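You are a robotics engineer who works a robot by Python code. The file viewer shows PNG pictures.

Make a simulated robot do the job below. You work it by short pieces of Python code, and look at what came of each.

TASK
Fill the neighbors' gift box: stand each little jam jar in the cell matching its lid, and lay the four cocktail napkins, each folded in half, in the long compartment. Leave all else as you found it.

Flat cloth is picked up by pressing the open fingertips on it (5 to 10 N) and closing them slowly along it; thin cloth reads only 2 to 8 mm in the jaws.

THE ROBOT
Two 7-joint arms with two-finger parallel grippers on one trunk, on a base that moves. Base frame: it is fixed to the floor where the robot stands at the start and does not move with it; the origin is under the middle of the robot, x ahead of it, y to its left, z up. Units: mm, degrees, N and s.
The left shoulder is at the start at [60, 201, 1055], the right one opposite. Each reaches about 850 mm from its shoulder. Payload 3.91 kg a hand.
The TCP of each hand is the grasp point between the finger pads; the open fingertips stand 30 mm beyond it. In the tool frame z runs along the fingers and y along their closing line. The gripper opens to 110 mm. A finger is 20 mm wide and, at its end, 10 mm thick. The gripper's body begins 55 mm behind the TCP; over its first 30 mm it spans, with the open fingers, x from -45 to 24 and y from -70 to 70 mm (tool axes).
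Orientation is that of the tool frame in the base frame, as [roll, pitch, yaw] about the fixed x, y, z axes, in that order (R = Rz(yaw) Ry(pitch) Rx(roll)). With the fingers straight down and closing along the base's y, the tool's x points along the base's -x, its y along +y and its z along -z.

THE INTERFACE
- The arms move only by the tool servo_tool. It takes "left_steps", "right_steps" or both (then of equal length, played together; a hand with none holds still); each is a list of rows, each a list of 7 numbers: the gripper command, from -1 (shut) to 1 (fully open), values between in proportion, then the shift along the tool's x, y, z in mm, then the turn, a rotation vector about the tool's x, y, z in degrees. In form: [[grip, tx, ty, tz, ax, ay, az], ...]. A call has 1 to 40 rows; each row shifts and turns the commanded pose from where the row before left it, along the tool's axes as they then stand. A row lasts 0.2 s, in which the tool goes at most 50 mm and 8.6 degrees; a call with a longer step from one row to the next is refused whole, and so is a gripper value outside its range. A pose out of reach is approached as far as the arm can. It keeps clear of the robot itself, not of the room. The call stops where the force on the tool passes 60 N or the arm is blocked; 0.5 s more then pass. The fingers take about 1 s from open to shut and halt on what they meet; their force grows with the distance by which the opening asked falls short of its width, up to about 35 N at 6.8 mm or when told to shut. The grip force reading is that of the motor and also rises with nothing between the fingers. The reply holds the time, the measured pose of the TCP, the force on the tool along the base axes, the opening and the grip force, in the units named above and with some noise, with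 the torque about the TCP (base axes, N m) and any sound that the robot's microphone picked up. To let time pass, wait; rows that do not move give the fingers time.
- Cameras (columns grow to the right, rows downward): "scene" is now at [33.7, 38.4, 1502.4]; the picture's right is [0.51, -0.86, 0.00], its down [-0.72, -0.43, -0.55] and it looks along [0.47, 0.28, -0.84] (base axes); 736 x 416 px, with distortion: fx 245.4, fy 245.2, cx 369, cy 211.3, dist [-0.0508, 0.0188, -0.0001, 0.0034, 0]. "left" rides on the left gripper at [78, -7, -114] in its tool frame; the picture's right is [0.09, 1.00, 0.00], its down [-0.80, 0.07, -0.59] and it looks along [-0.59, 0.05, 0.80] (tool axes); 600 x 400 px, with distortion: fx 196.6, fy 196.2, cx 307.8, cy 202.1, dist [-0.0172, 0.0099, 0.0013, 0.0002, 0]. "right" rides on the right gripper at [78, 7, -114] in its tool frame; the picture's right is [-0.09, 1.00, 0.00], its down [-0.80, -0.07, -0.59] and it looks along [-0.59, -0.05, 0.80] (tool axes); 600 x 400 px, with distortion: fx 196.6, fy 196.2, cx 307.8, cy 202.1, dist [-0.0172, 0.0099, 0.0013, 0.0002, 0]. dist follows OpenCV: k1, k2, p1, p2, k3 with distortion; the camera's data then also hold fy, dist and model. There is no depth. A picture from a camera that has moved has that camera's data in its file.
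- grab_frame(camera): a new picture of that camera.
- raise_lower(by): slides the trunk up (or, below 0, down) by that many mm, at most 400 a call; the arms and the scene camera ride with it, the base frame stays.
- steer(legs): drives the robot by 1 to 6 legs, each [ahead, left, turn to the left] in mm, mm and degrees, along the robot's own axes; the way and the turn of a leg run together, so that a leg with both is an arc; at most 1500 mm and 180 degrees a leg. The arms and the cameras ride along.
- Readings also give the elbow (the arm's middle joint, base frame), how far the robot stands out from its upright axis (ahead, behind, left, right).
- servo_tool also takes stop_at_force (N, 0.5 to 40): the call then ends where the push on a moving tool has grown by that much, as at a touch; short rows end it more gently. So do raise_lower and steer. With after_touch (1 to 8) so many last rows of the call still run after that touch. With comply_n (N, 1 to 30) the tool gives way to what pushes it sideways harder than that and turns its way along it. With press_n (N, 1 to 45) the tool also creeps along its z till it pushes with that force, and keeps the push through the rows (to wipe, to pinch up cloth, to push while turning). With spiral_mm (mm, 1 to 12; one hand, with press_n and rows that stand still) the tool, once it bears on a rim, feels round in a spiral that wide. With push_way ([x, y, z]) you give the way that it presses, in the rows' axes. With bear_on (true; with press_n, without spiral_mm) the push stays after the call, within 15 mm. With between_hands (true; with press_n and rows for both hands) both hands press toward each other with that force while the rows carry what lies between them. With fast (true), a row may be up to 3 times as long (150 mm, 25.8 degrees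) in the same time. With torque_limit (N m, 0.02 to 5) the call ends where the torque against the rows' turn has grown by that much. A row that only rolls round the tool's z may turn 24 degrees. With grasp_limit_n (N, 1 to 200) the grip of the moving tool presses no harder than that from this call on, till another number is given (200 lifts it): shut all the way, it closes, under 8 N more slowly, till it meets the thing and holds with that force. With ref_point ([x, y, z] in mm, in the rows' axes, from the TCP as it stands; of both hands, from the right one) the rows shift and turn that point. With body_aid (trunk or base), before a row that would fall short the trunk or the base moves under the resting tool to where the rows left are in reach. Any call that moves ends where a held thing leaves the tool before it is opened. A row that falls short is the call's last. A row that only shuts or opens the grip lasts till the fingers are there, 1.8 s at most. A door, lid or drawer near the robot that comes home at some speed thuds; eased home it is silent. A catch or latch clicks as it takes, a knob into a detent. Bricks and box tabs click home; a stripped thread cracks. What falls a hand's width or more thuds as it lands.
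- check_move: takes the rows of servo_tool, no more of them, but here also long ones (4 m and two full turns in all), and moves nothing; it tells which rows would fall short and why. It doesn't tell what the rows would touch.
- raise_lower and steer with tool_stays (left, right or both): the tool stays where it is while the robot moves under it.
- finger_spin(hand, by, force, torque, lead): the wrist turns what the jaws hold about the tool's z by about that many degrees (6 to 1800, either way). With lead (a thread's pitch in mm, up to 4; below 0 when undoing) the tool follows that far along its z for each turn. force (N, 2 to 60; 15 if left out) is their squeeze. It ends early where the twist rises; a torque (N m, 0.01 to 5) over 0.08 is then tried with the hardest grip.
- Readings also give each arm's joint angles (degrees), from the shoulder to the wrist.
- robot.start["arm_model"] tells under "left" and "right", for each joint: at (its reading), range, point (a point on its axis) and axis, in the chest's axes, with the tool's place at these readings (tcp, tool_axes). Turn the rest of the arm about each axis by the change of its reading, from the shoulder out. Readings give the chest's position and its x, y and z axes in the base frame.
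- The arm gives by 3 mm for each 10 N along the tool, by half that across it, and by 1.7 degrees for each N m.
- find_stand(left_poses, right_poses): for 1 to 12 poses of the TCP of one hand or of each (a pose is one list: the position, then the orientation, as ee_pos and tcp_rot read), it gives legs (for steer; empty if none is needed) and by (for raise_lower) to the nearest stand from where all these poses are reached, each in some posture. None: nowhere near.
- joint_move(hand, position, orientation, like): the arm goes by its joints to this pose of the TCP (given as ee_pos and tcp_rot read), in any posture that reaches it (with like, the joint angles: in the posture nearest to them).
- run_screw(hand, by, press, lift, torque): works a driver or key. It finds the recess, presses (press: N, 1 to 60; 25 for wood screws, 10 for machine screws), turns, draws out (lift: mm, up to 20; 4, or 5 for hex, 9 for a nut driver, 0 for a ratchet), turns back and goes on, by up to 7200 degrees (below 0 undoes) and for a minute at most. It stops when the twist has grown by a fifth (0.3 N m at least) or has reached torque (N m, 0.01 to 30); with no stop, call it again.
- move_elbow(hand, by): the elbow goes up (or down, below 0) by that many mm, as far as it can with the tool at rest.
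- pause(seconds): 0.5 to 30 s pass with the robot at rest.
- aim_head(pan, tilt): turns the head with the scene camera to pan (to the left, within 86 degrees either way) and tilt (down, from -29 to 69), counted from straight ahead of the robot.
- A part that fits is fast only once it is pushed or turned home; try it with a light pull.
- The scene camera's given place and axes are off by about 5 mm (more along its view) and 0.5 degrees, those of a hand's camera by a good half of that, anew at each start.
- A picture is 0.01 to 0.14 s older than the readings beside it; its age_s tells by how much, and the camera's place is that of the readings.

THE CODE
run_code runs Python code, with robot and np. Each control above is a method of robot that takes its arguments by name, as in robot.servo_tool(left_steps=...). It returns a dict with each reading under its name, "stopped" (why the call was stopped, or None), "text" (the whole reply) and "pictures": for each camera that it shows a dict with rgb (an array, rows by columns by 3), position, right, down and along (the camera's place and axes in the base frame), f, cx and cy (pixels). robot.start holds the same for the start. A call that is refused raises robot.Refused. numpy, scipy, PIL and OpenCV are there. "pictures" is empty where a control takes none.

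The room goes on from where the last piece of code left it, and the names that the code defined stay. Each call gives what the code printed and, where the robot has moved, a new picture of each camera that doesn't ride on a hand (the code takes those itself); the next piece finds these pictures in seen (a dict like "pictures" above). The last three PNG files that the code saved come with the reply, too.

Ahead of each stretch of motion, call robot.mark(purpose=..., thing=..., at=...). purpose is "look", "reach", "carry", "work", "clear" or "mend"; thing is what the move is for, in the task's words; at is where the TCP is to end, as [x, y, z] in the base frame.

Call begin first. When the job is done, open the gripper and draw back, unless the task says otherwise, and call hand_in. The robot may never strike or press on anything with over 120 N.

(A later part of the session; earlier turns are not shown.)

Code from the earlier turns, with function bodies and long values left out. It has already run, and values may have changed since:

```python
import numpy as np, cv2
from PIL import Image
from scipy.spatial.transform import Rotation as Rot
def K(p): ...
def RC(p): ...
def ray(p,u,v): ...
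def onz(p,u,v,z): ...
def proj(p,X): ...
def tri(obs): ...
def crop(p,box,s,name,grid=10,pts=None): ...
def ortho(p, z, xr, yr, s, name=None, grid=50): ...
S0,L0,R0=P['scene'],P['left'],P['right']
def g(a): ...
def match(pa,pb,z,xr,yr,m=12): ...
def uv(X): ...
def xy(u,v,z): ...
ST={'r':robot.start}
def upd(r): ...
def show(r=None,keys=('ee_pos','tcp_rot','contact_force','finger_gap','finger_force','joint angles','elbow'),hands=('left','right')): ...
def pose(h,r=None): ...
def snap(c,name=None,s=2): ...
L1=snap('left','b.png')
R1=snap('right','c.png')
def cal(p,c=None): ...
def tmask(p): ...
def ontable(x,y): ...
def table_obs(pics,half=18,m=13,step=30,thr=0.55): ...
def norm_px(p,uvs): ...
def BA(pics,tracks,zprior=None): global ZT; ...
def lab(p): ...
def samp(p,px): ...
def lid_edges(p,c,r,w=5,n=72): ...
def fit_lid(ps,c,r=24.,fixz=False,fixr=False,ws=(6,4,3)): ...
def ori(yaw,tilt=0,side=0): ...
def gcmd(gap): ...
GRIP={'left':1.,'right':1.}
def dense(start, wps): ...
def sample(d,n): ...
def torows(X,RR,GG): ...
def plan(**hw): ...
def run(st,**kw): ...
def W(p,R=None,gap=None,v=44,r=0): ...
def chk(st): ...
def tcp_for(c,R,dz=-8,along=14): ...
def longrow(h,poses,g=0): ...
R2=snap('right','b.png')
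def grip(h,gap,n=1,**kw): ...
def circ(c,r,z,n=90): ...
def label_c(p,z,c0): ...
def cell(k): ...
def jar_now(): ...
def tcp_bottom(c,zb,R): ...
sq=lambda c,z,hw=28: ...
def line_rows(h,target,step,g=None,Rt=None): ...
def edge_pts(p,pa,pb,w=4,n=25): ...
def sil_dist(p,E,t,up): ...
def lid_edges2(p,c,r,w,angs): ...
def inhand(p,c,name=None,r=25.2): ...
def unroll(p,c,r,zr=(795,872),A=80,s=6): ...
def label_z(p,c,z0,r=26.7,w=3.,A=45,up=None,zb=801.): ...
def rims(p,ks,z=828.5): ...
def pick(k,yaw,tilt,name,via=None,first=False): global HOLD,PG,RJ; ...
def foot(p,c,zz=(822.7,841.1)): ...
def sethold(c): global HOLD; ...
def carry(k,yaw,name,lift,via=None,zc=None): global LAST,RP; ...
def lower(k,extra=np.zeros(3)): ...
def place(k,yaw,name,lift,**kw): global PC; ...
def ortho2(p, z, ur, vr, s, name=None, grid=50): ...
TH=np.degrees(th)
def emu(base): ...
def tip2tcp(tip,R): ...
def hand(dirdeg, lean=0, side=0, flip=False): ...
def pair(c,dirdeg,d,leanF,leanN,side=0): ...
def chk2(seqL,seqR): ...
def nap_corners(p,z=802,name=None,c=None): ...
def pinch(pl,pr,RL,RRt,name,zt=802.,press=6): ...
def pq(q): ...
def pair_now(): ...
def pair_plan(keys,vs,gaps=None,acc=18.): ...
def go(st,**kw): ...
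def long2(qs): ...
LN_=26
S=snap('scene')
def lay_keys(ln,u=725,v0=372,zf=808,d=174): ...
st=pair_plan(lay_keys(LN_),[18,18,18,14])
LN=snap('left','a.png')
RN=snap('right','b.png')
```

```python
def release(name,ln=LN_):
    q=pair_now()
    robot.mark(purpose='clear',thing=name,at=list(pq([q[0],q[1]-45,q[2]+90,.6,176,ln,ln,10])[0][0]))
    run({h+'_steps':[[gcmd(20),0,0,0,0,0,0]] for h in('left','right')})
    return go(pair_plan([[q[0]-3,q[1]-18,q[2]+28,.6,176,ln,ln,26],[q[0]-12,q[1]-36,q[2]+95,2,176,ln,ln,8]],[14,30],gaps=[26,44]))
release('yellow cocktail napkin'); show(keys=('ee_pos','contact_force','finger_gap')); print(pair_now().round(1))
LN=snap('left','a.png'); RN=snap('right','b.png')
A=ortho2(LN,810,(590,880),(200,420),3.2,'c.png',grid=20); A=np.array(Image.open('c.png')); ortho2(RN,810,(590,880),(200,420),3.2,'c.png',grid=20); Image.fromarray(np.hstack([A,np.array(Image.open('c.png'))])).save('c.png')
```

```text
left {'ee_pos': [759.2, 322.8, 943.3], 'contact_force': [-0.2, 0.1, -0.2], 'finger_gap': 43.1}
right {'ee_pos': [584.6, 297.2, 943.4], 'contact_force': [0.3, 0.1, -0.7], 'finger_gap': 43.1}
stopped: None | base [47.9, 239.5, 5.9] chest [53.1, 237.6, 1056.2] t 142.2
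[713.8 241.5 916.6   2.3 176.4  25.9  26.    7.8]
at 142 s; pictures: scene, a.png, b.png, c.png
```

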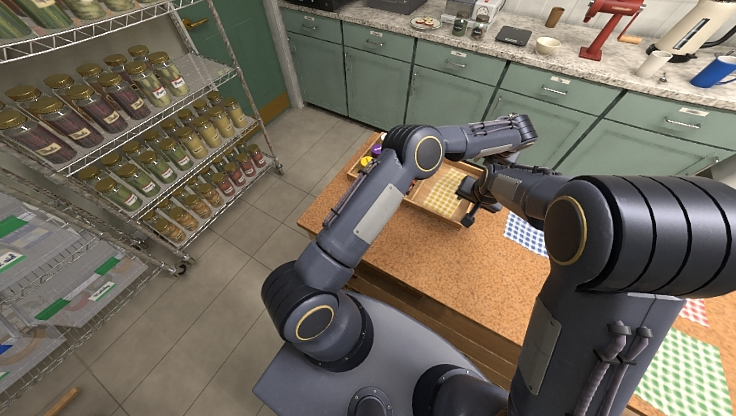

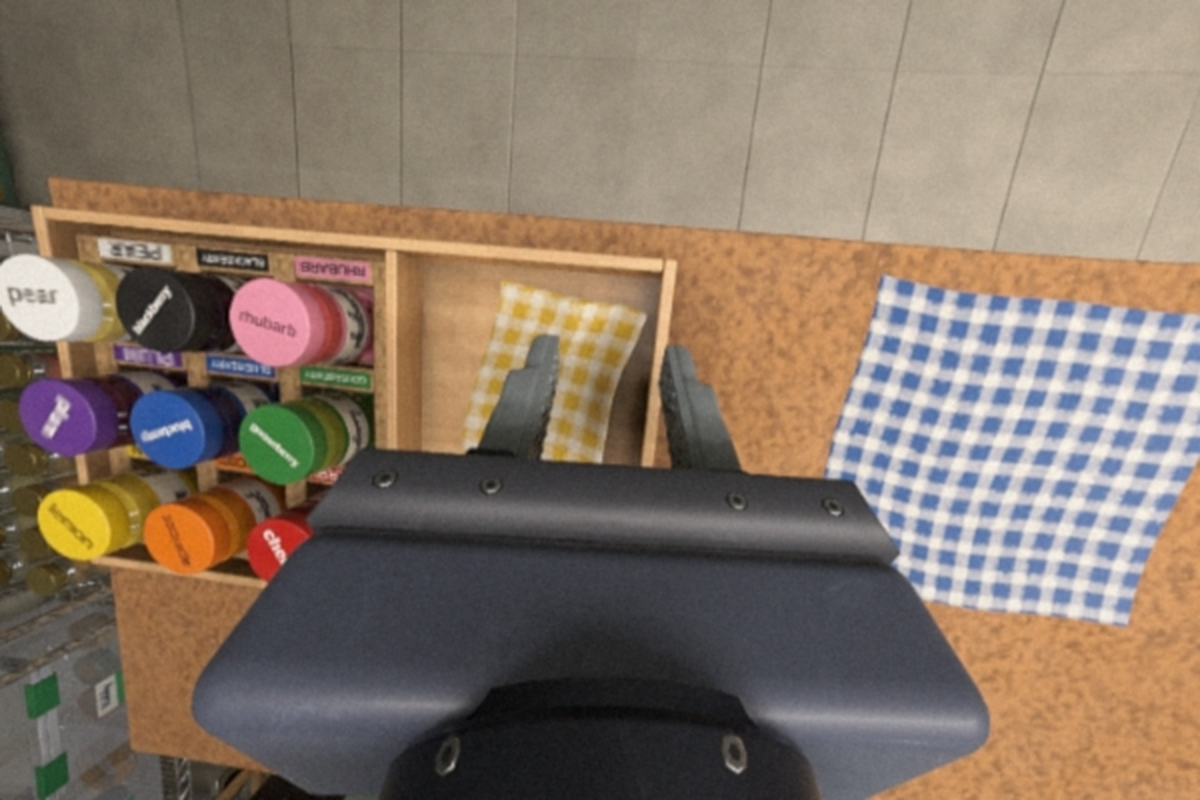

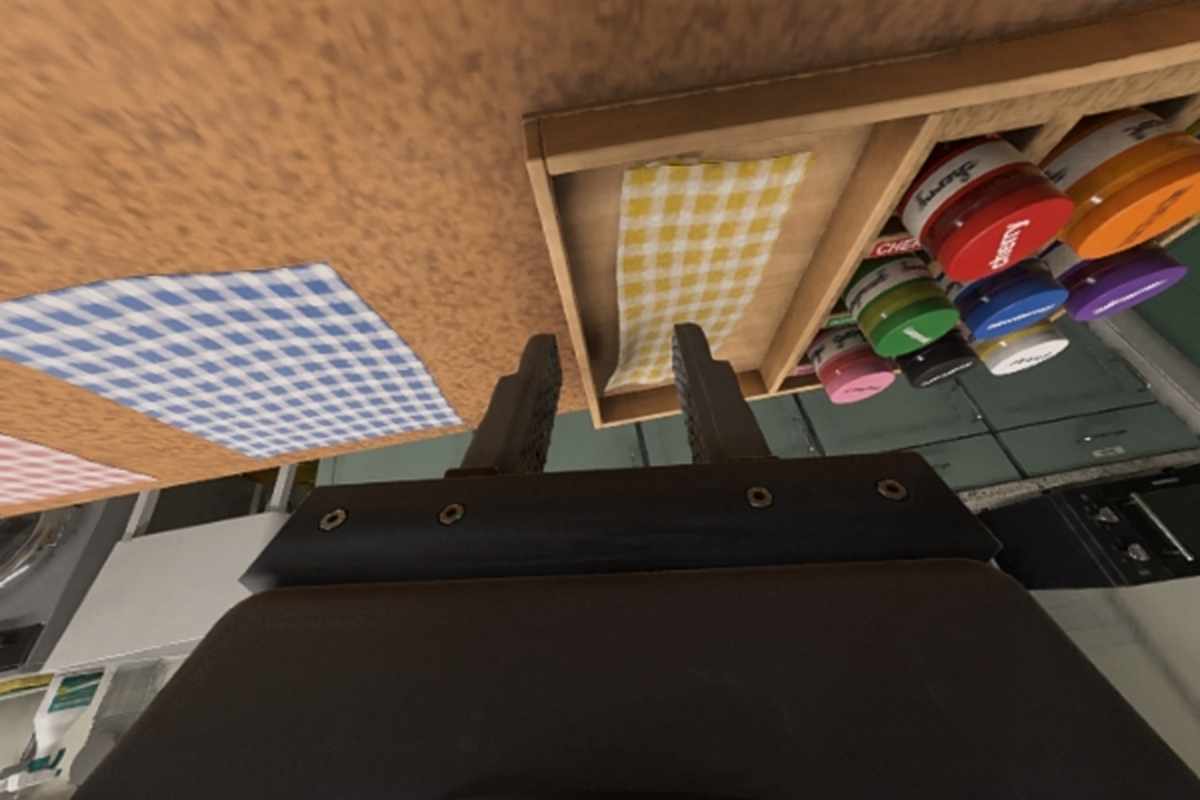

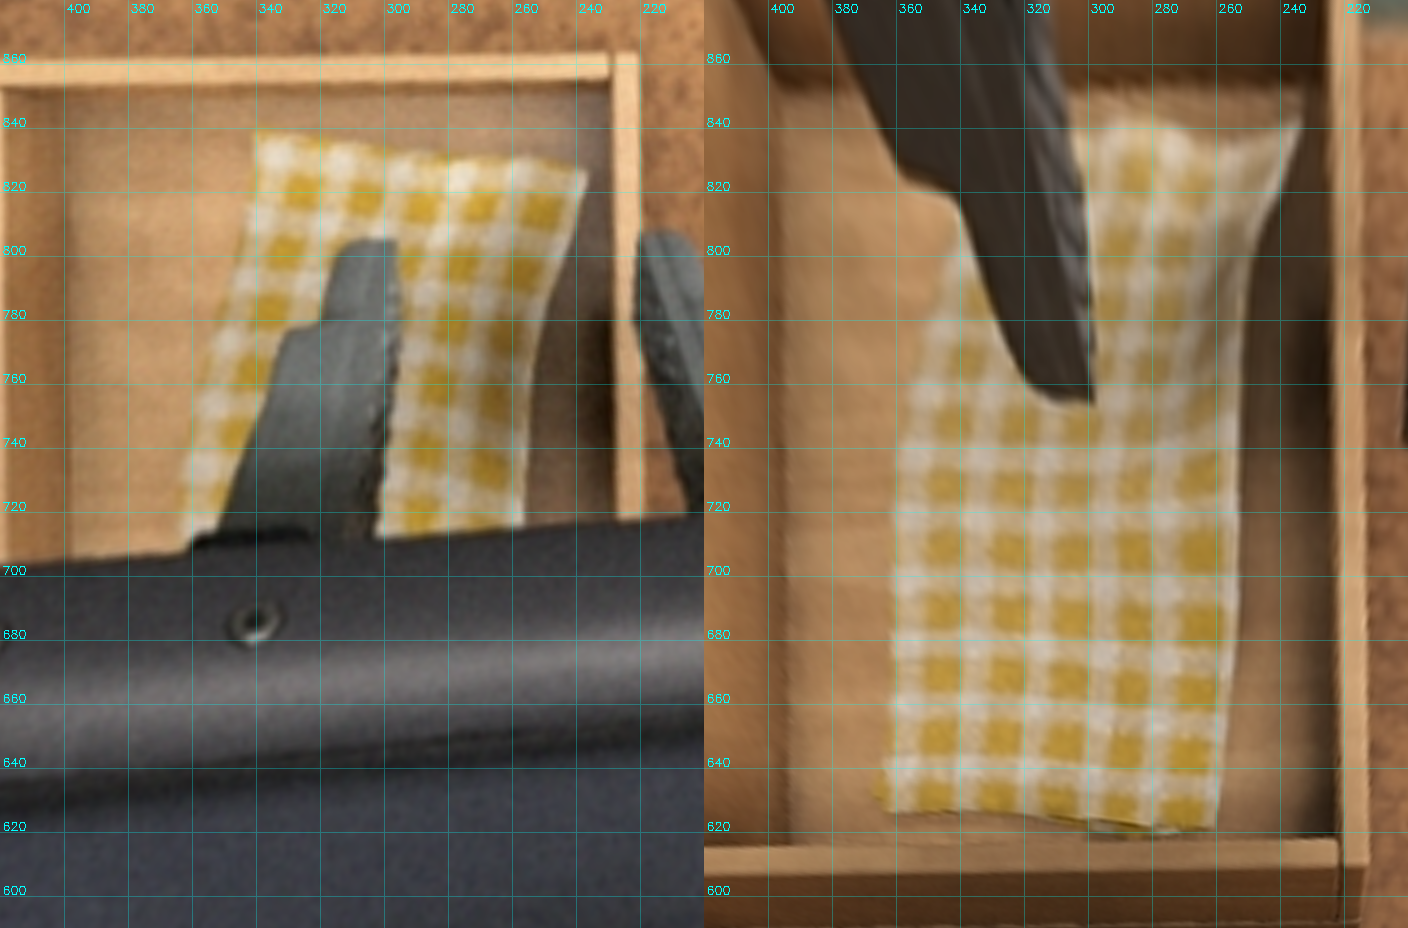

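```python
robot.mark(purpose='look',thing='remaining napkins and the way along the table',at=list(pose('right')[0]))
r=upd(robot.aim_head(pan=-50,tilt=55)); S4=snap('scene','a.png')
def long2e(qs,base):
    m=emu(base); P_=[pq(q) for q in qs]; return chk2([m(*p[0]) for p in P_],[m(*p[1]) for p in P_])
for ub in (77,88):
    print(ub,long2e([[745,-24,915,45,176,13,13,0],[758,-24,847,90,176,0,0,0],[758,-24,800,90,176,0,0,0],[752,-24,890,88,176,0,0,0],[735,-10,950,50,174,12,12,0],[725,100,950,5,174,26,26,0]],(ub,-24,0))[:600])
```

```text
77 right hand would fall short: row 2, 3, 4 (row 2: joint 4 at its end (1 is at the shoulder); short by 10.0 mm and 4.0 degrees; the last pose is in reach with the trunk moved by -200.0 mm; with body_aid the robot looks for a place from which the rows are in reach)
88 every row is in reach
at 144 s; pictures: scene, a.png
```

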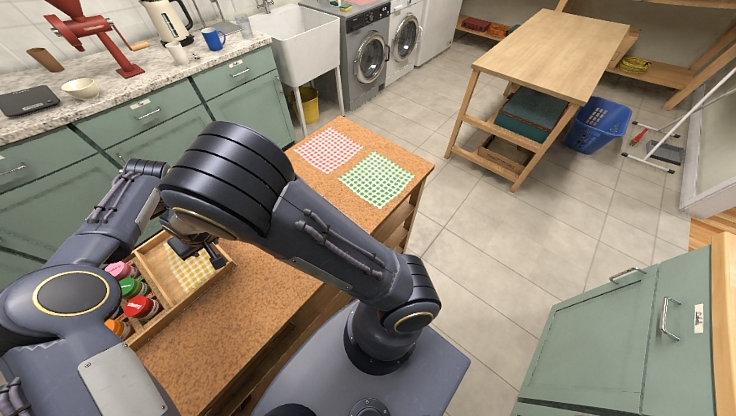

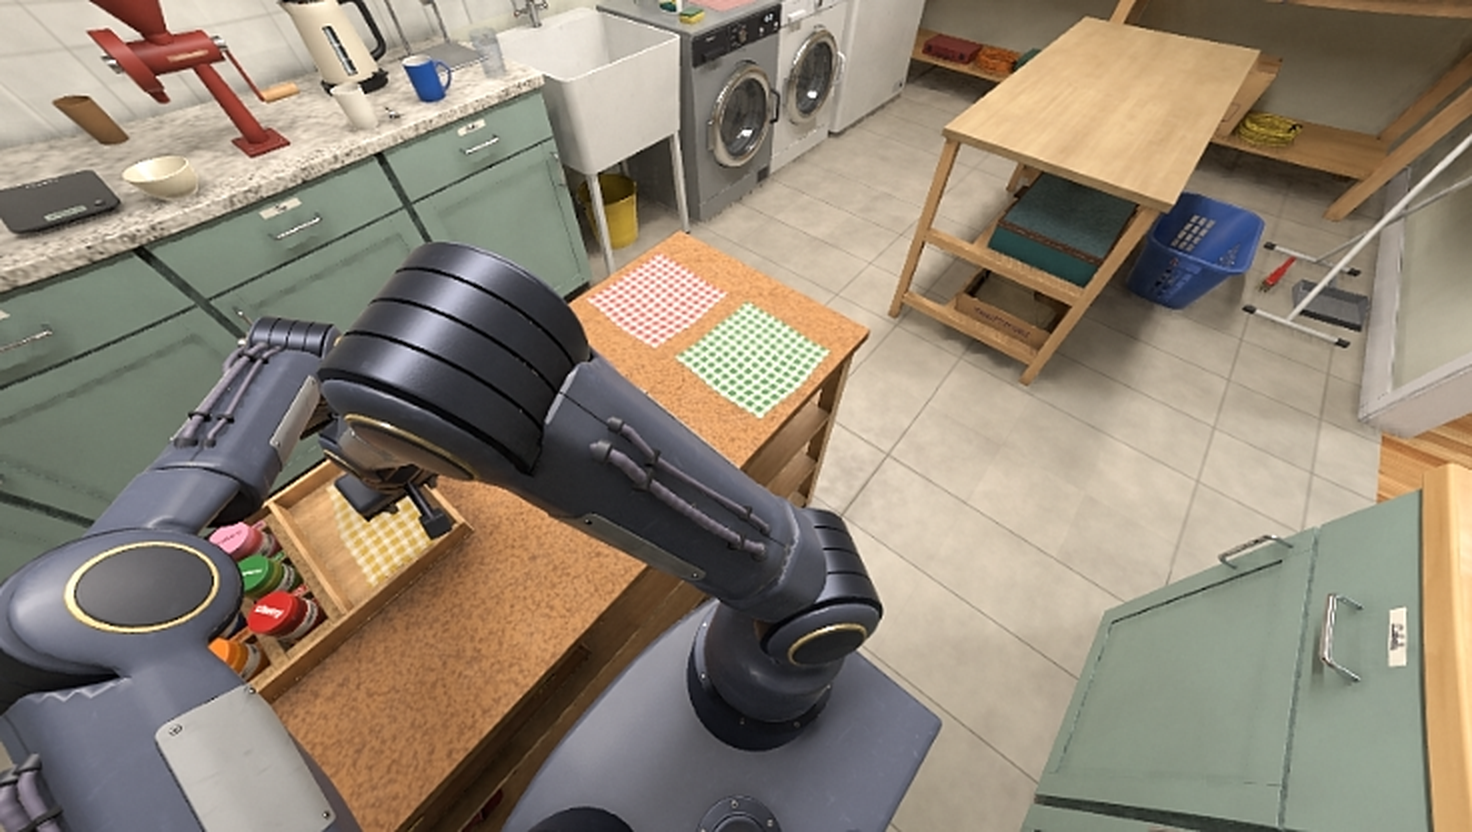

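```python
q=cal(S4)
print('other table feet',uv(onz(q,447,158,0)),uv(onz(q,513,191,0)),'top corners',uv(onz(q,472,65,800)),uv(onz(q,586,103,800)))
print('cabinet foot',uv(onz(q,553,305,0)),uv(onz(q,518,400,0)),'top',uv(onz(q,712,245,900)))
print('table right foot',uv(onz(cal(R2),215,86,0)),uv(onz(cal(R0),215,115,0)),uv(onz(cal(S0),488,354,0)))
print('base front',[uv(onz(cal(R2),380,52,z)) for z in (150,280)],[uv(onz(cal(L1),220,62,z)) for z in (150,280)])
print('shelf edge',[uv(onz(cal(R1),340,72,z)) for z in (50,150,300)],[uv(onz(cal(L1),280,82,z)) for z in (50,150,300)])
ortho2(S4,802,(340,940),(-560,0),2,'a.png',grid=20)
for ub,ln in ((90,0),(95,0),(100,0)):
  for uu in (758,764,770):
    print(ub,uu,long2e([[745,-24,915,45,176,13,13,0],[uu,-24,847,90,176,0,0,0],[uu,-24,800,90,176,0,0,0],[uu-8,-24,890,88,176,0,0,0],[735,-10,950,50,174,12,12,0],[725,0,950,5,174,26,26,0]],(ub,-24,0.6))[:160])
```

```text
other table feet [  620.  -1523.6     0. ] [   19.  -1539.7     0. ] top corners [  650.  -1472.8   800. ] [   -4.8 -1489.8   800. ]
cabinet foot [-517.9 -826.2   -0. ] [-531.3 -237.8    0. ] top [-438.1 -689.7  900. ]
table right foot [ 381.  -539.8    0. ] [ 384.5 -521.2    0. ] [ 372.9 -519.2    0. ]
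base front [array([314.1, 232.4, 150. ]), array([313.7, 194.8, 280. ])] [array([309.9, 277. , 150. ]), array([304.6, 324.6, 280. ])]
shelf edge [array([369.7, 425.5,  50. ]), array([363.9, 412.7, 150. ]), array([355.4, 393.5, 300. ])] [array([367.6, 510.2,  50. ]), array([358.5, 521.8, 150. ]), array([344.9, 539.2, 300. ])]
90 758 every row is in reach
90 764 every row is in reach
90 770 right hand would fall short: row 2, 3 (row 2: joint 4 at its end (1 is at the shoulder); short by 7.0 mm and 2.0 degrees; the last pose is in reach with the tru
95 758 every row is in reach
95 764 every row is in reach
95 770 every row is in reach
100 758 every row is in reach
100 764 every row is in reach
100 770 every row is in reach
at 144 s; pictures: scene, a.png
```

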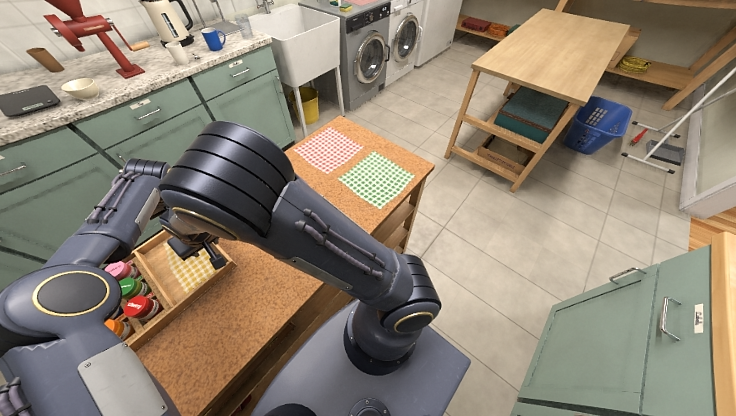

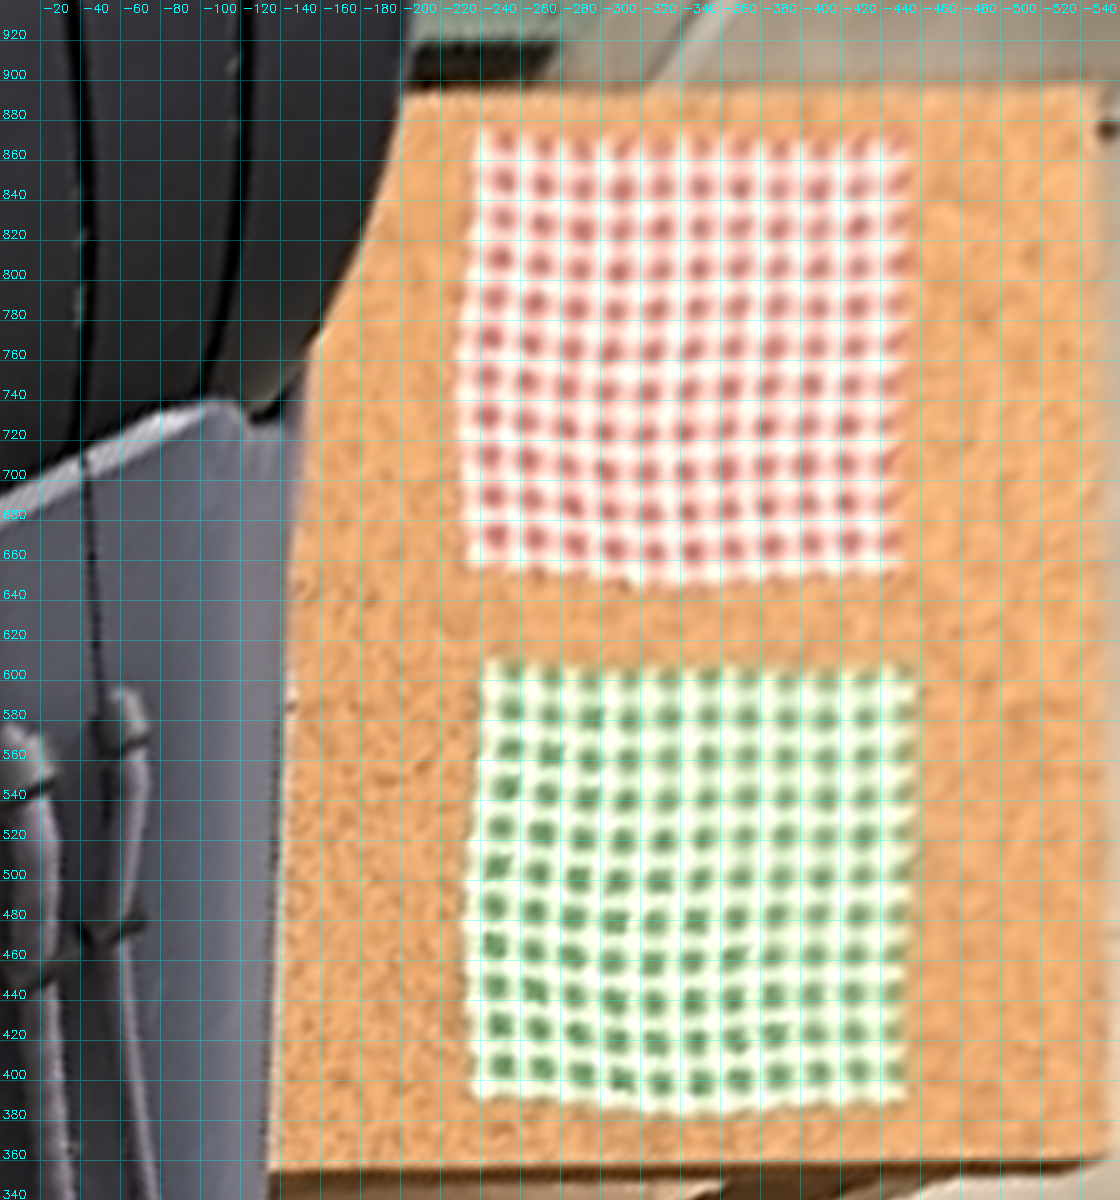

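```python
def drive(u,v,hd=0.5):
    r=ST['r']; c=uv(r['chest position']); ax=r['chest axes'][0]; h0=np.degrees(np.arctan2(ax[1],ax[0]))-TH; dh=hd-h0
    if abs(dh)<0.35: dh=0.
    d=Rot.from_euler('z',-(h0+dh/2),degrees=True).apply([u-c[0],v-c[1],0])
    r=upd(robot.steer(legs=[[float(d[0]),float(d[1]),float(dh)]])); ax=r['chest axes'][0]
    print('base',uv(r['chest position']),round(np.degrees(np.arctan2(ax[1],ax[0]))-TH,2),r['stopped'],r['clock']); return r
def views(c,z=802):
    global LN,RN
    LN=snap('left'); RN=snap('right'); o=[]
    for p in (LN,RN):
        nap_corners(p,z,'a.png',c); o.append(np.array(Image.open('a.png')))
    Image.fromarray(np.hstack(o)).save('a.png'); print(uv(pose('left')[0]),uv(pose('right')[0]))
robot.mark(purpose='reach',thing='blue cocktail napkin',at=list(pq([759,-22,802,90,176,0,0,0])[0][0]))
drive(96,-22); print(pair_now().round(1))
go(pair_plan([[742,-20,895,50,176,12,12,0],[759,-22,847,90,176,0,0,0]],[44,40])); show()
views((759,-22))
```

```text
base [  81.9  170.5 1056.2] 0.02 stopped in leg 1: the robot was blocked (the scanner: something stands in the base's way); the commanded pose is now the measured one 148.9
[717.7 182.3 917.1   2.  176.3  25.9  26.    8. ]
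left hand would fall short: row 4, 5, 6, 7, 8, 9, 10, 11, 13 (row 4: joint 4 at its end (1 is at the shoulder); short by 17.0 mm and 3.0 degrees; no clear posture reaches the last pose from here; it does with the base 71.0 mm ahead and -71.0 to the left; with body_aid the robot looks for a place from which the rows are in reach)
left {'ee_pos': [769.3, 263.9, 943.6], 'tcp_rot': [-171.0, -25.6, 3.9], 'contact_force': [-0.4, -0.1, 0.3], 'finger_gap': 43.1, 'finger_force': 0.1, 'joint angles': [-17.4, 71.5, 14.6, 41.5, -56.5, 62.7, -139.2], 'elbow': [409.0, 362.0, 1190.0]}
right {'ee_pos': [594.7, 239.2, 944.0], 'tcp_rot': [171.2, 25.7, -175.8], 'contact_force': [0.1, 0.3, -0.7], 'finger_gap': 43.1, 'finger_force': 0.0, 'joint angles': [-51.2, 49.0, -35.7, 97.2, 12.3, 21.7, 14.7], 'elbow': [290.0, 109.0, 1333.1]}
stopped: stopped in leg 1: the robot was blocked (the scanner: something stands in the base's way); the commanded pose is now the measured one | base [59.0, 174.1, 6.4] chest [63.4, 178.2, 1056.2] t 148.9
[792.9 181.2 943.6] [616.6 175.1 944. ]
at 149 s; pictures: scene, a.png
```

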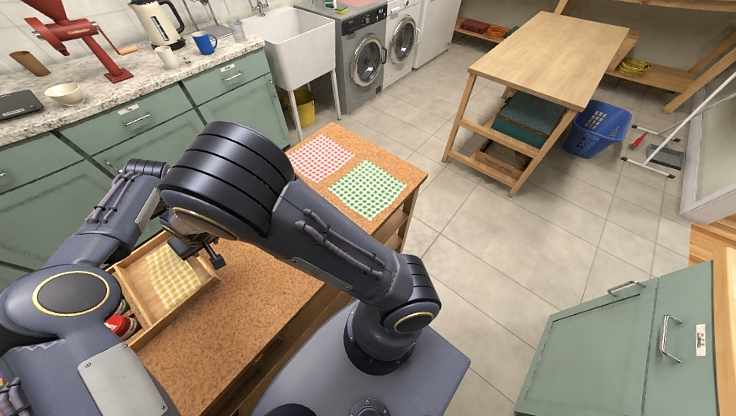

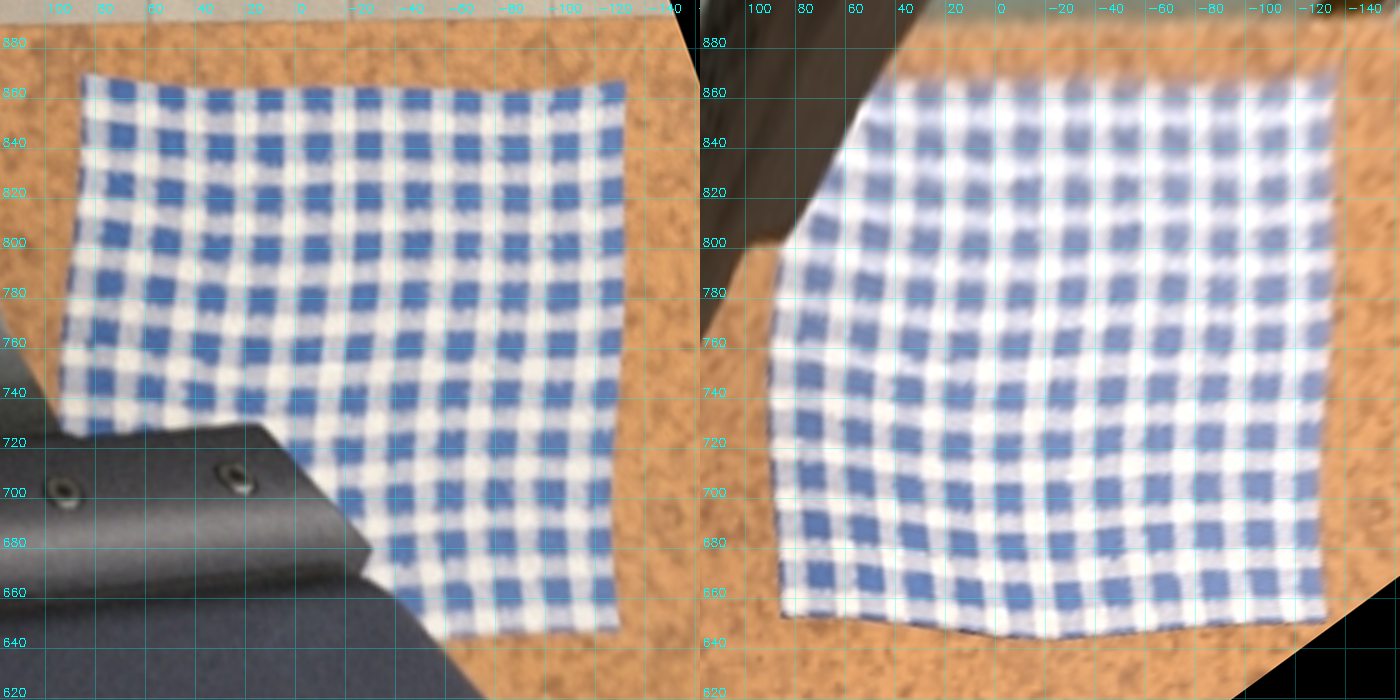

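```python
for vb in (-20,-55,-90):
  for ln in (27,30,33):
    print(vb,ln,[long2e([[757,-22,900,0,d,ln,ln,0],[757+du,-22,850,0,d,ln,ln,0],[757+du,-22,803,0,d,ln,ln,0],[745,-22,890,0,d,ln,ln,0],[725,20,950,0,d,ln,ln,0]],(79,vb,0.3))[:110] for d,du in((176,8),(150,0))])
```

```text
-20 27 ['every row is in reach', 'every row is in reach']
-20 30 ['every row is in reach', 'every row is in reach']
-20 33 ['every row is in reach', 'every row is in reach']
-55 27 ['every row is in reach', 'every row is in reach']
-55 30 ['every row is in reach', 'every row is in reach']
-55 33 ['every row is in reach', 'every row is in reach']
-90 27 ['every row is in reach', 'every row is in reach']
-90 30 ['every row is in reach', 'every row is in reach']
-90 33 ['every row is in reach', 'every row is in reach']
at 149 s; pictures: scene
```

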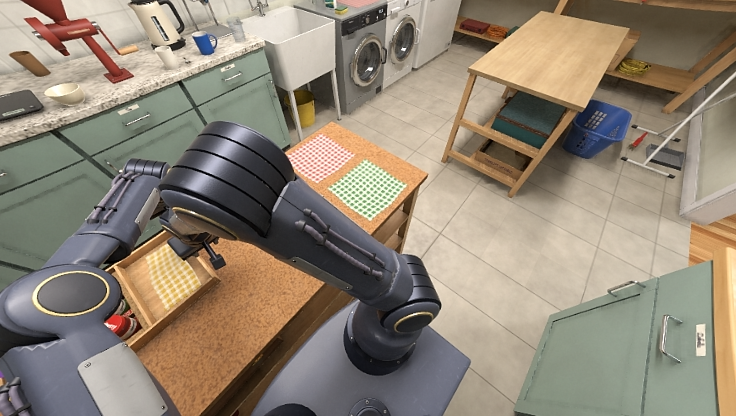

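```python
LN_=28
robot.mark(purpose='reach',thing='blue cocktail napkin',at=list(pq([757,-22,807,0,176,LN_,LN_,0])[0][0]))
r=drive(79,-34,0.2); print(pair_now().round(1))
if not r['stopped']:
    go(pair_plan([[757,-22,850,0,176,LN_,LN_,0]],[36])); show()
    views((757,-22))
```

```text
base [  79.9  -36.8 1056.2] 0.15 None 150.9
[715.6 -23.4 916.9   2.1 176.2  25.8  26.    8. ]
left {'ee_pos': [828.5, 65.5, 876.6], 'tcp_rot': [180.0, -28.0, 6.3], 'contact_force': [-0.3, 0.0, 0.2], 'finger_gap': 43.1, 'finger_force': 0.2, 'joint angles': [-12.1, 80.8, 17.7, 32.6, -54.2, 52.6, -144.8], 'elbow': [448.0, 167.0, 1131.0]}
right {'ee_pos': [653.6, 47.3, 876.4], 'tcp_rot': [-179.9, 28.0, -173.7], 'contact_force': [-0.2, 0.1, -0.7], 'finger_gap': 43.1, 'finger_force': 0.1, 'joint angles': [-51.3, 65.5, -40.0, 87.3, 12.1, 20.0, 20.6], 'elbow': [334.0, -25.0, 1270.0]}
stopped: None | base [79.7, -30.4, 6.3] chest [83.5, -27.7, 1056.2] t 152.8
[830.8 -22.3 876.6] [654.9 -22.  876.4]
at 153 s; pictures: scene, a.png
```

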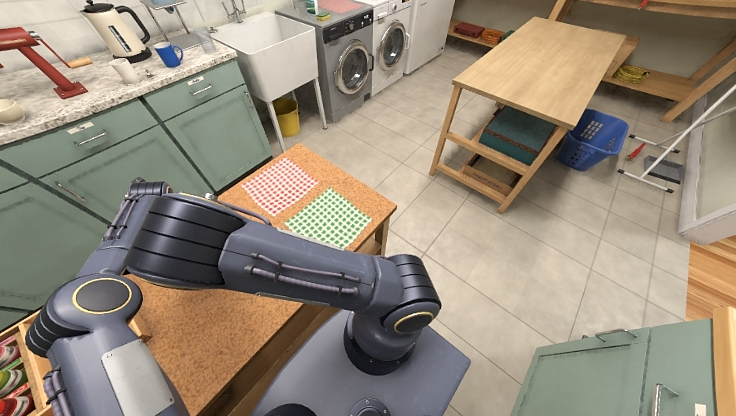

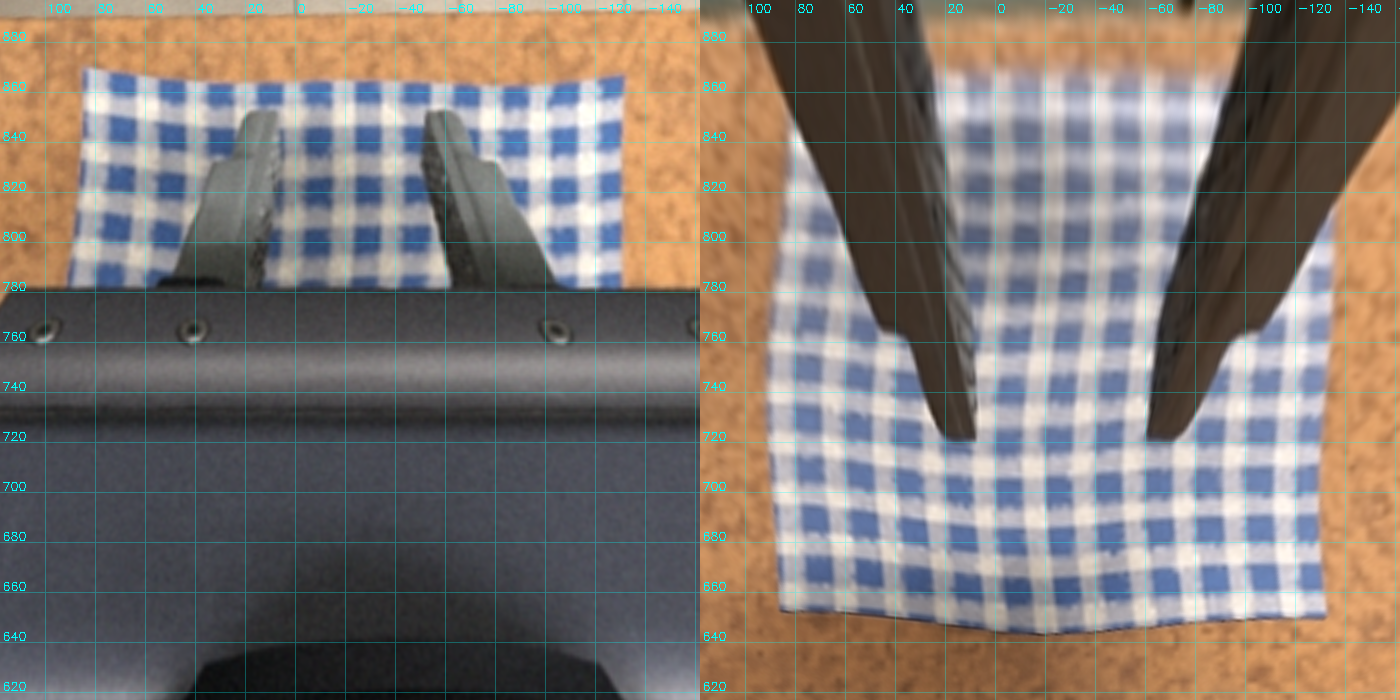

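```python
def pinch2(a,b,ln,name,dirdeg=0,zt=805.,press=6):
    RL=hand(TH+dirdeg,ln,0,True); RRt=hand(TH+dirdeg,ln,0,False)
    A=tip2tcp(xy(a[0],a[1],zt+3),RL); B=tip2tcp(xy(b[0],b[1],zt+3),RRt)
    robot.mark(purpose='reach',thing=name,at=list(A-[0,0,3]))
    if go(plan(left=[W(A,RL,44,v=20)],right=[W(B,RRt,44,v=20)])) is None: return
    print(pair_now().round(1),ST['r']['left_contact_force'],ST['r']['right_contact_force'])
    robot.mark(purpose='work',thing=name,at=list(A-[0,0,3]))
    rows=[[GRIP['left'],0,0,0,0,0,0]]*5+[[gcmd(x),0,0,0,0,0,0] for x in (38,32,26,20,14,7,0,0)]
    r=run({'left_steps':rows,'right_steps':rows},press_n=press); show(keys=('ee_pos','contact_force','finger_gap','finger_force')); print(pair_now().round(1))
np.set_printoptions(suppress=True)
pinch2((844,-23.3),(668,-21.8),LN_,'blue cocktail napkin')
LN=snap('left','a.png'); RN=snap('right','b.png')
```

```text
[755.6 -22.9 807.6  -0.2 176.5  27.9  27.9  -0. ] [-0.3, -0.1, -0.1] [0.1, -0.2, -0.7]
left {'ee_pos': [831.1, 65.0, 831.7], 'contact_force': [-2.4, -0.4, 6.8], 'finger_gap': 2.0, 'finger_force': 35.6}
right {'ee_pos': [655.0, 47.5, 832.4], 'contact_force': [0.4, 0.8, 4.2], 'finger_gap': 2.0, 'finger_force': 35.1}
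stopped: None | base [79.7, -30.5, 6.3] chest [82.3, -27.8, 1056.3] t 159.1
[759.1 -22.5 805.7  -0.4 177.1  28.5  28.3   0.2]
at 159 s; pictures: scene, a.png, b.png
```

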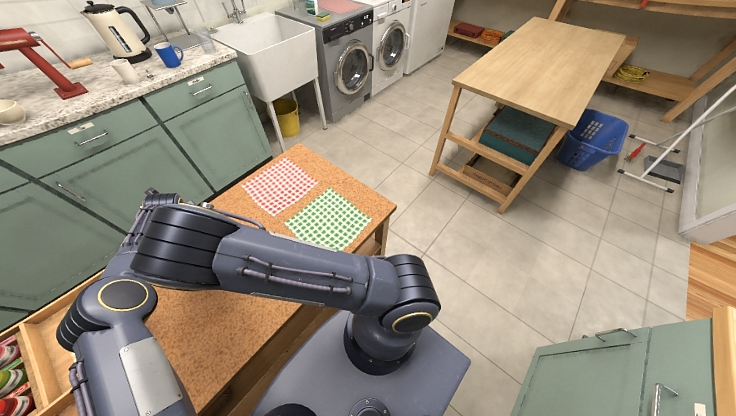

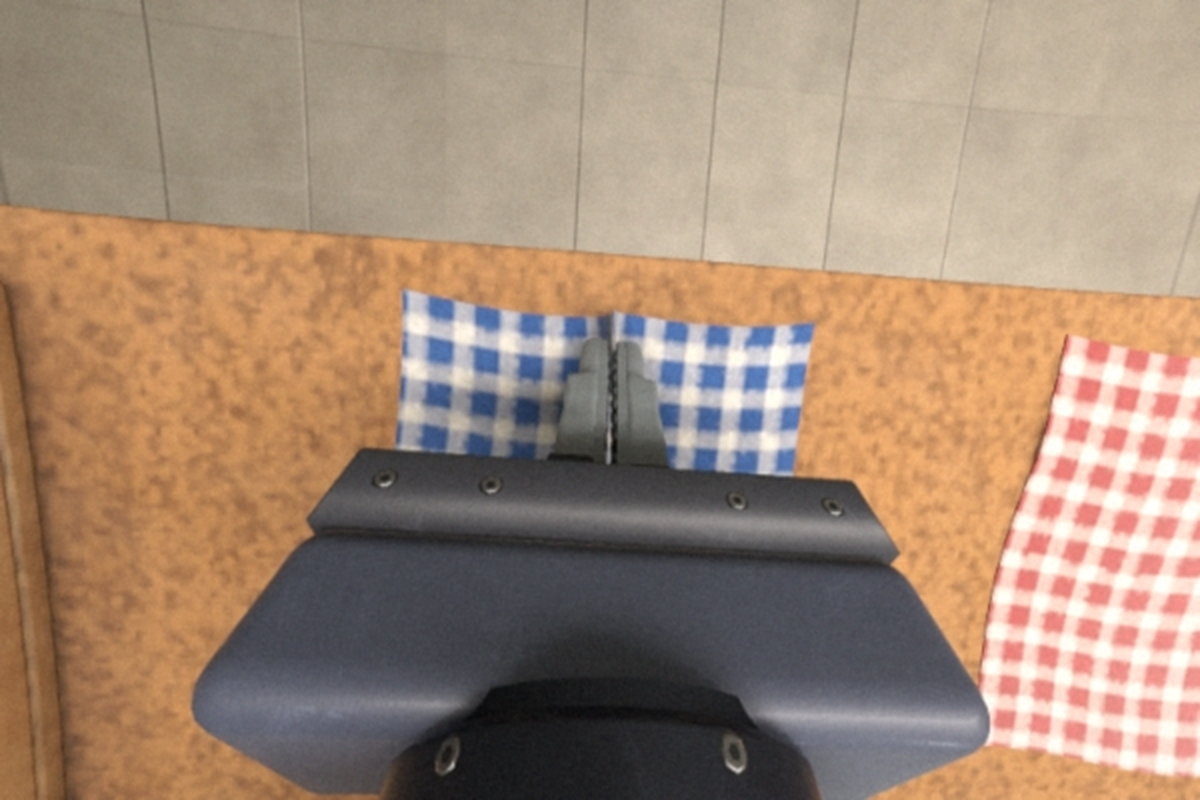

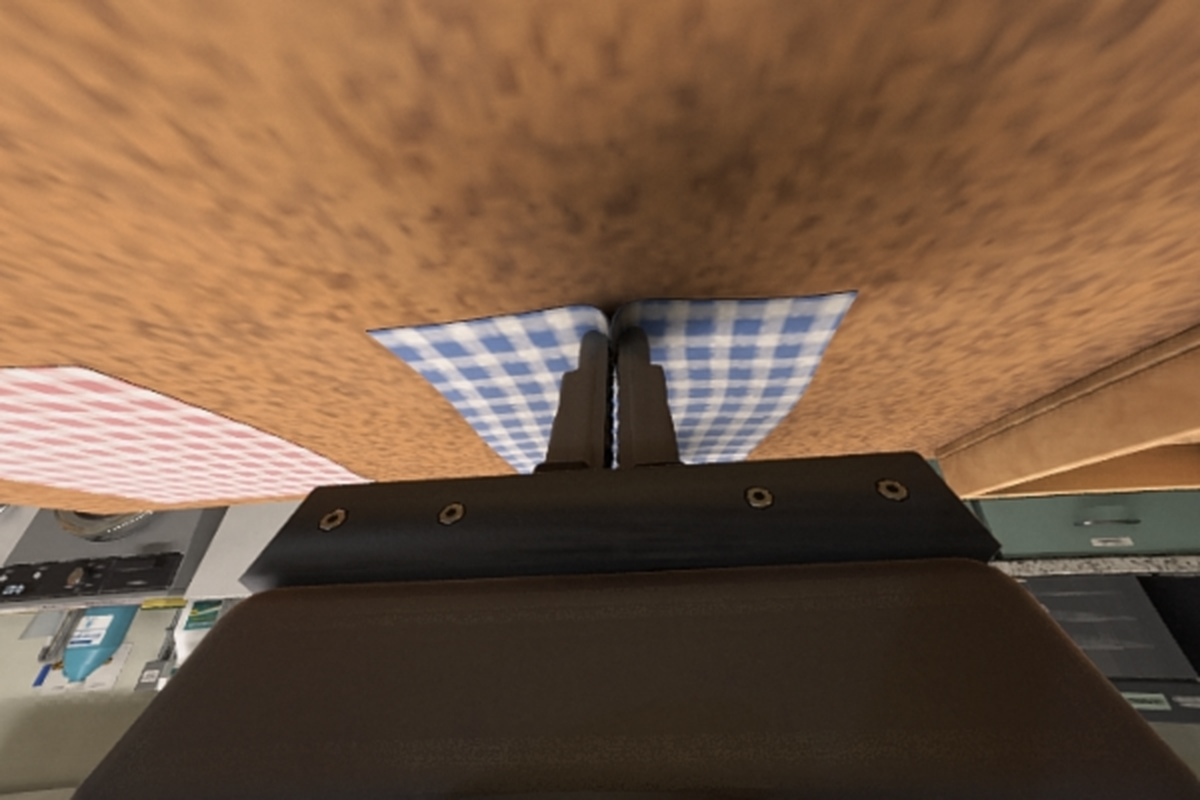

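```python
def lift_and_go(name,vb):
    q=pair_now(); robot.mark(purpose='work',thing=name,at=list(pq([726,q[1],900,.5,175,LN_,LN_,0])[0][0]))
    r=go(pair_plan([[q[0]-8,q[1]+2,895,q[3],175,LN_,LN_,0],[726,vb+120,955,0.6,175,LN_,LN_,0]],[24,36]))
    show(keys=('ee_pos','contact_force','finger_gap')); return r
if lift_and_go('blue cocktail napkin',-37):
    LN=snap('left','a.png'); RN=snap('right','b.png')
```

```text
left {'ee_pos': [787.1, 168.5, 977.8], 'contact_force': [-0.1, 0.0, -0.3], 'finger_gap': 2.0}
right {'ee_pos': [613.2, 148.4, 978.3], 'contact_force': [0.1, -0.1, -0.7], 'finger_gap': 2.0}
stopped: None | base [79.7, -30.5, 6.3] chest [83.2, -27.2, 1056.2] t 161.5
at 163 s; pictures: scene, a.png, b.png
```

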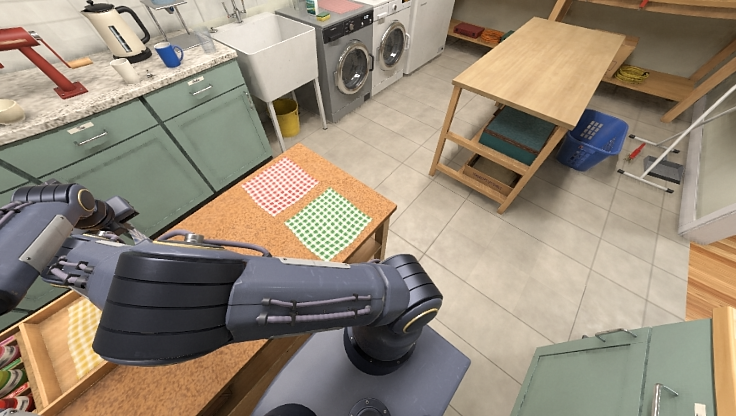

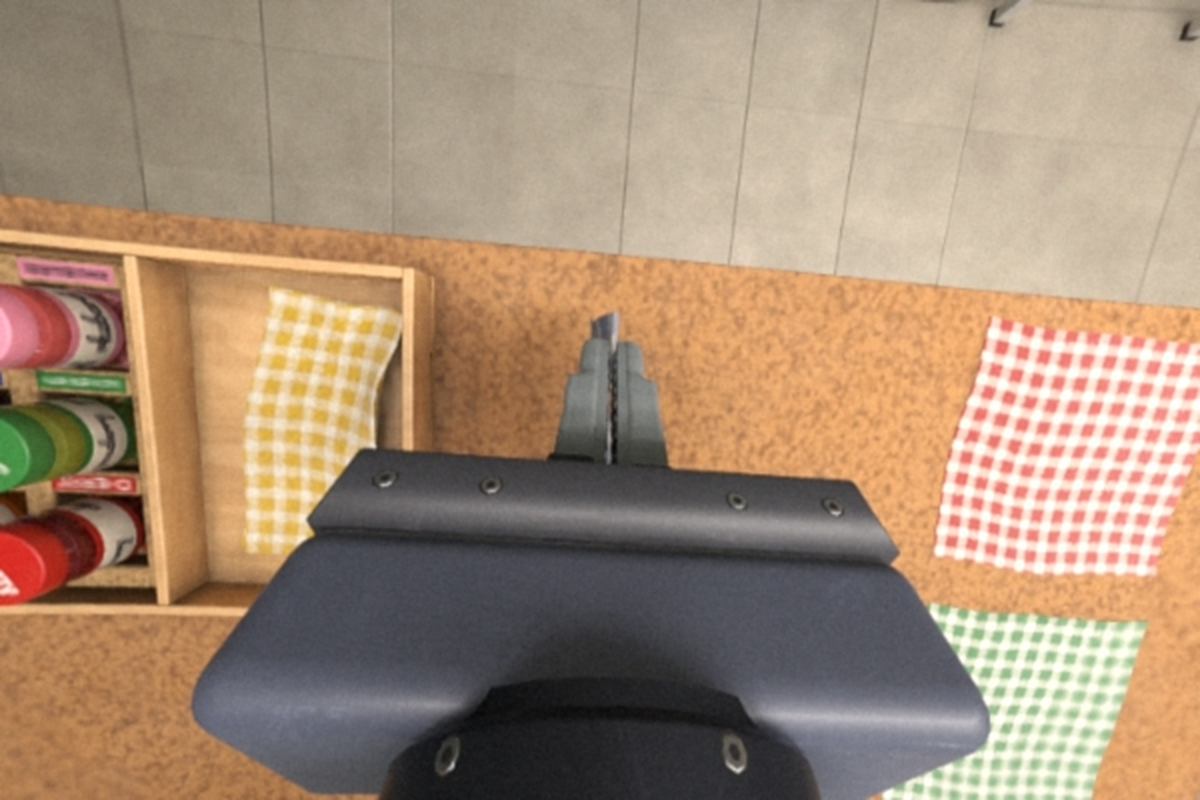

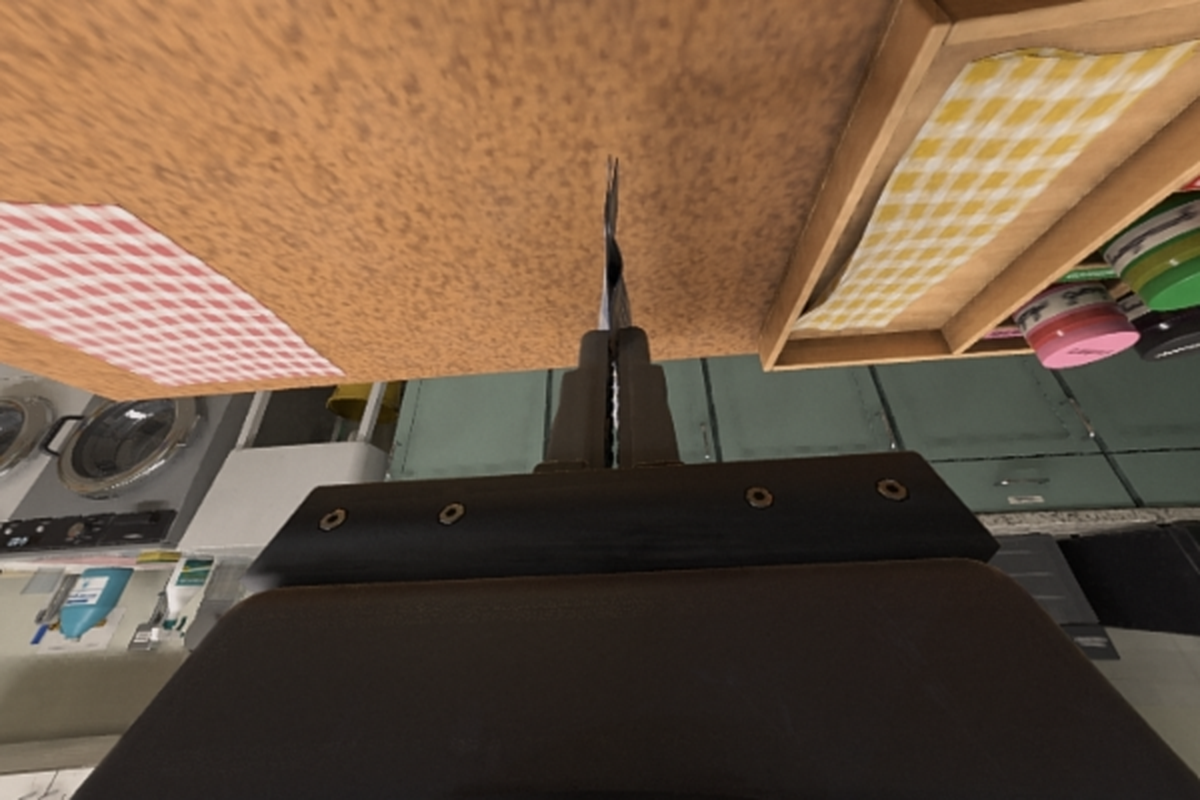

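```python
def lay(name,v0,zf,u=726,d=175):
    ks=[[u,v0,zf+122,0.6,d,LN_,LN_,0],[u,v0-4,zf+98,0.6,d,LN_,LN_,2],[u,v0-26,zf+70,0.6,d,LN_,LN_,10],[u,v0-62,zf+34,0.6,d,LN_,LN_,21],[u,v0-89,zf+14,0.6,d,LN_,LN_,26]]
    r=go(pair_plan(ks,[22,16,18,18,14])); show(keys=('contact_force','finger_gap')); print(pair_now().round(1)); return r
robot.mark(purpose='carry',thing='blue cocktail napkin',at=list(pq([726,290,826,.6,175,LN_,LN_,26])[0][0]))
r=drive(77,245,0.2); print(pair_now().round(1))
LN=snap('left','a.png'); RN=snap('right','b.png')
if not r['stopped']:
    lay('blue cocktail napkin',378,812)
    LN=snap('left','c.png')
```

```text
base [  76.9  243.8 1055.3] 0.2 None 165.8
[723.7 363.8 951.1   0.6 175.1  27.5  27.5  -0.2]
left {'contact_force': [-0.2, 0.2, 0.2], 'finger_gap': 2.0}
right {'contact_force': [0.7, -0.2, -0.9], 'finger_gap': 2.0}
stopped: None | base [50.0, 251.6, 6.1] chest [51.1, 249.3, 1055.3] t 171.5
[726.4 288.5 825.7   0.7 175.4  28.2  28.   26. ]
at 172 s; pictures: scene, a.png, b.png, c.png
```

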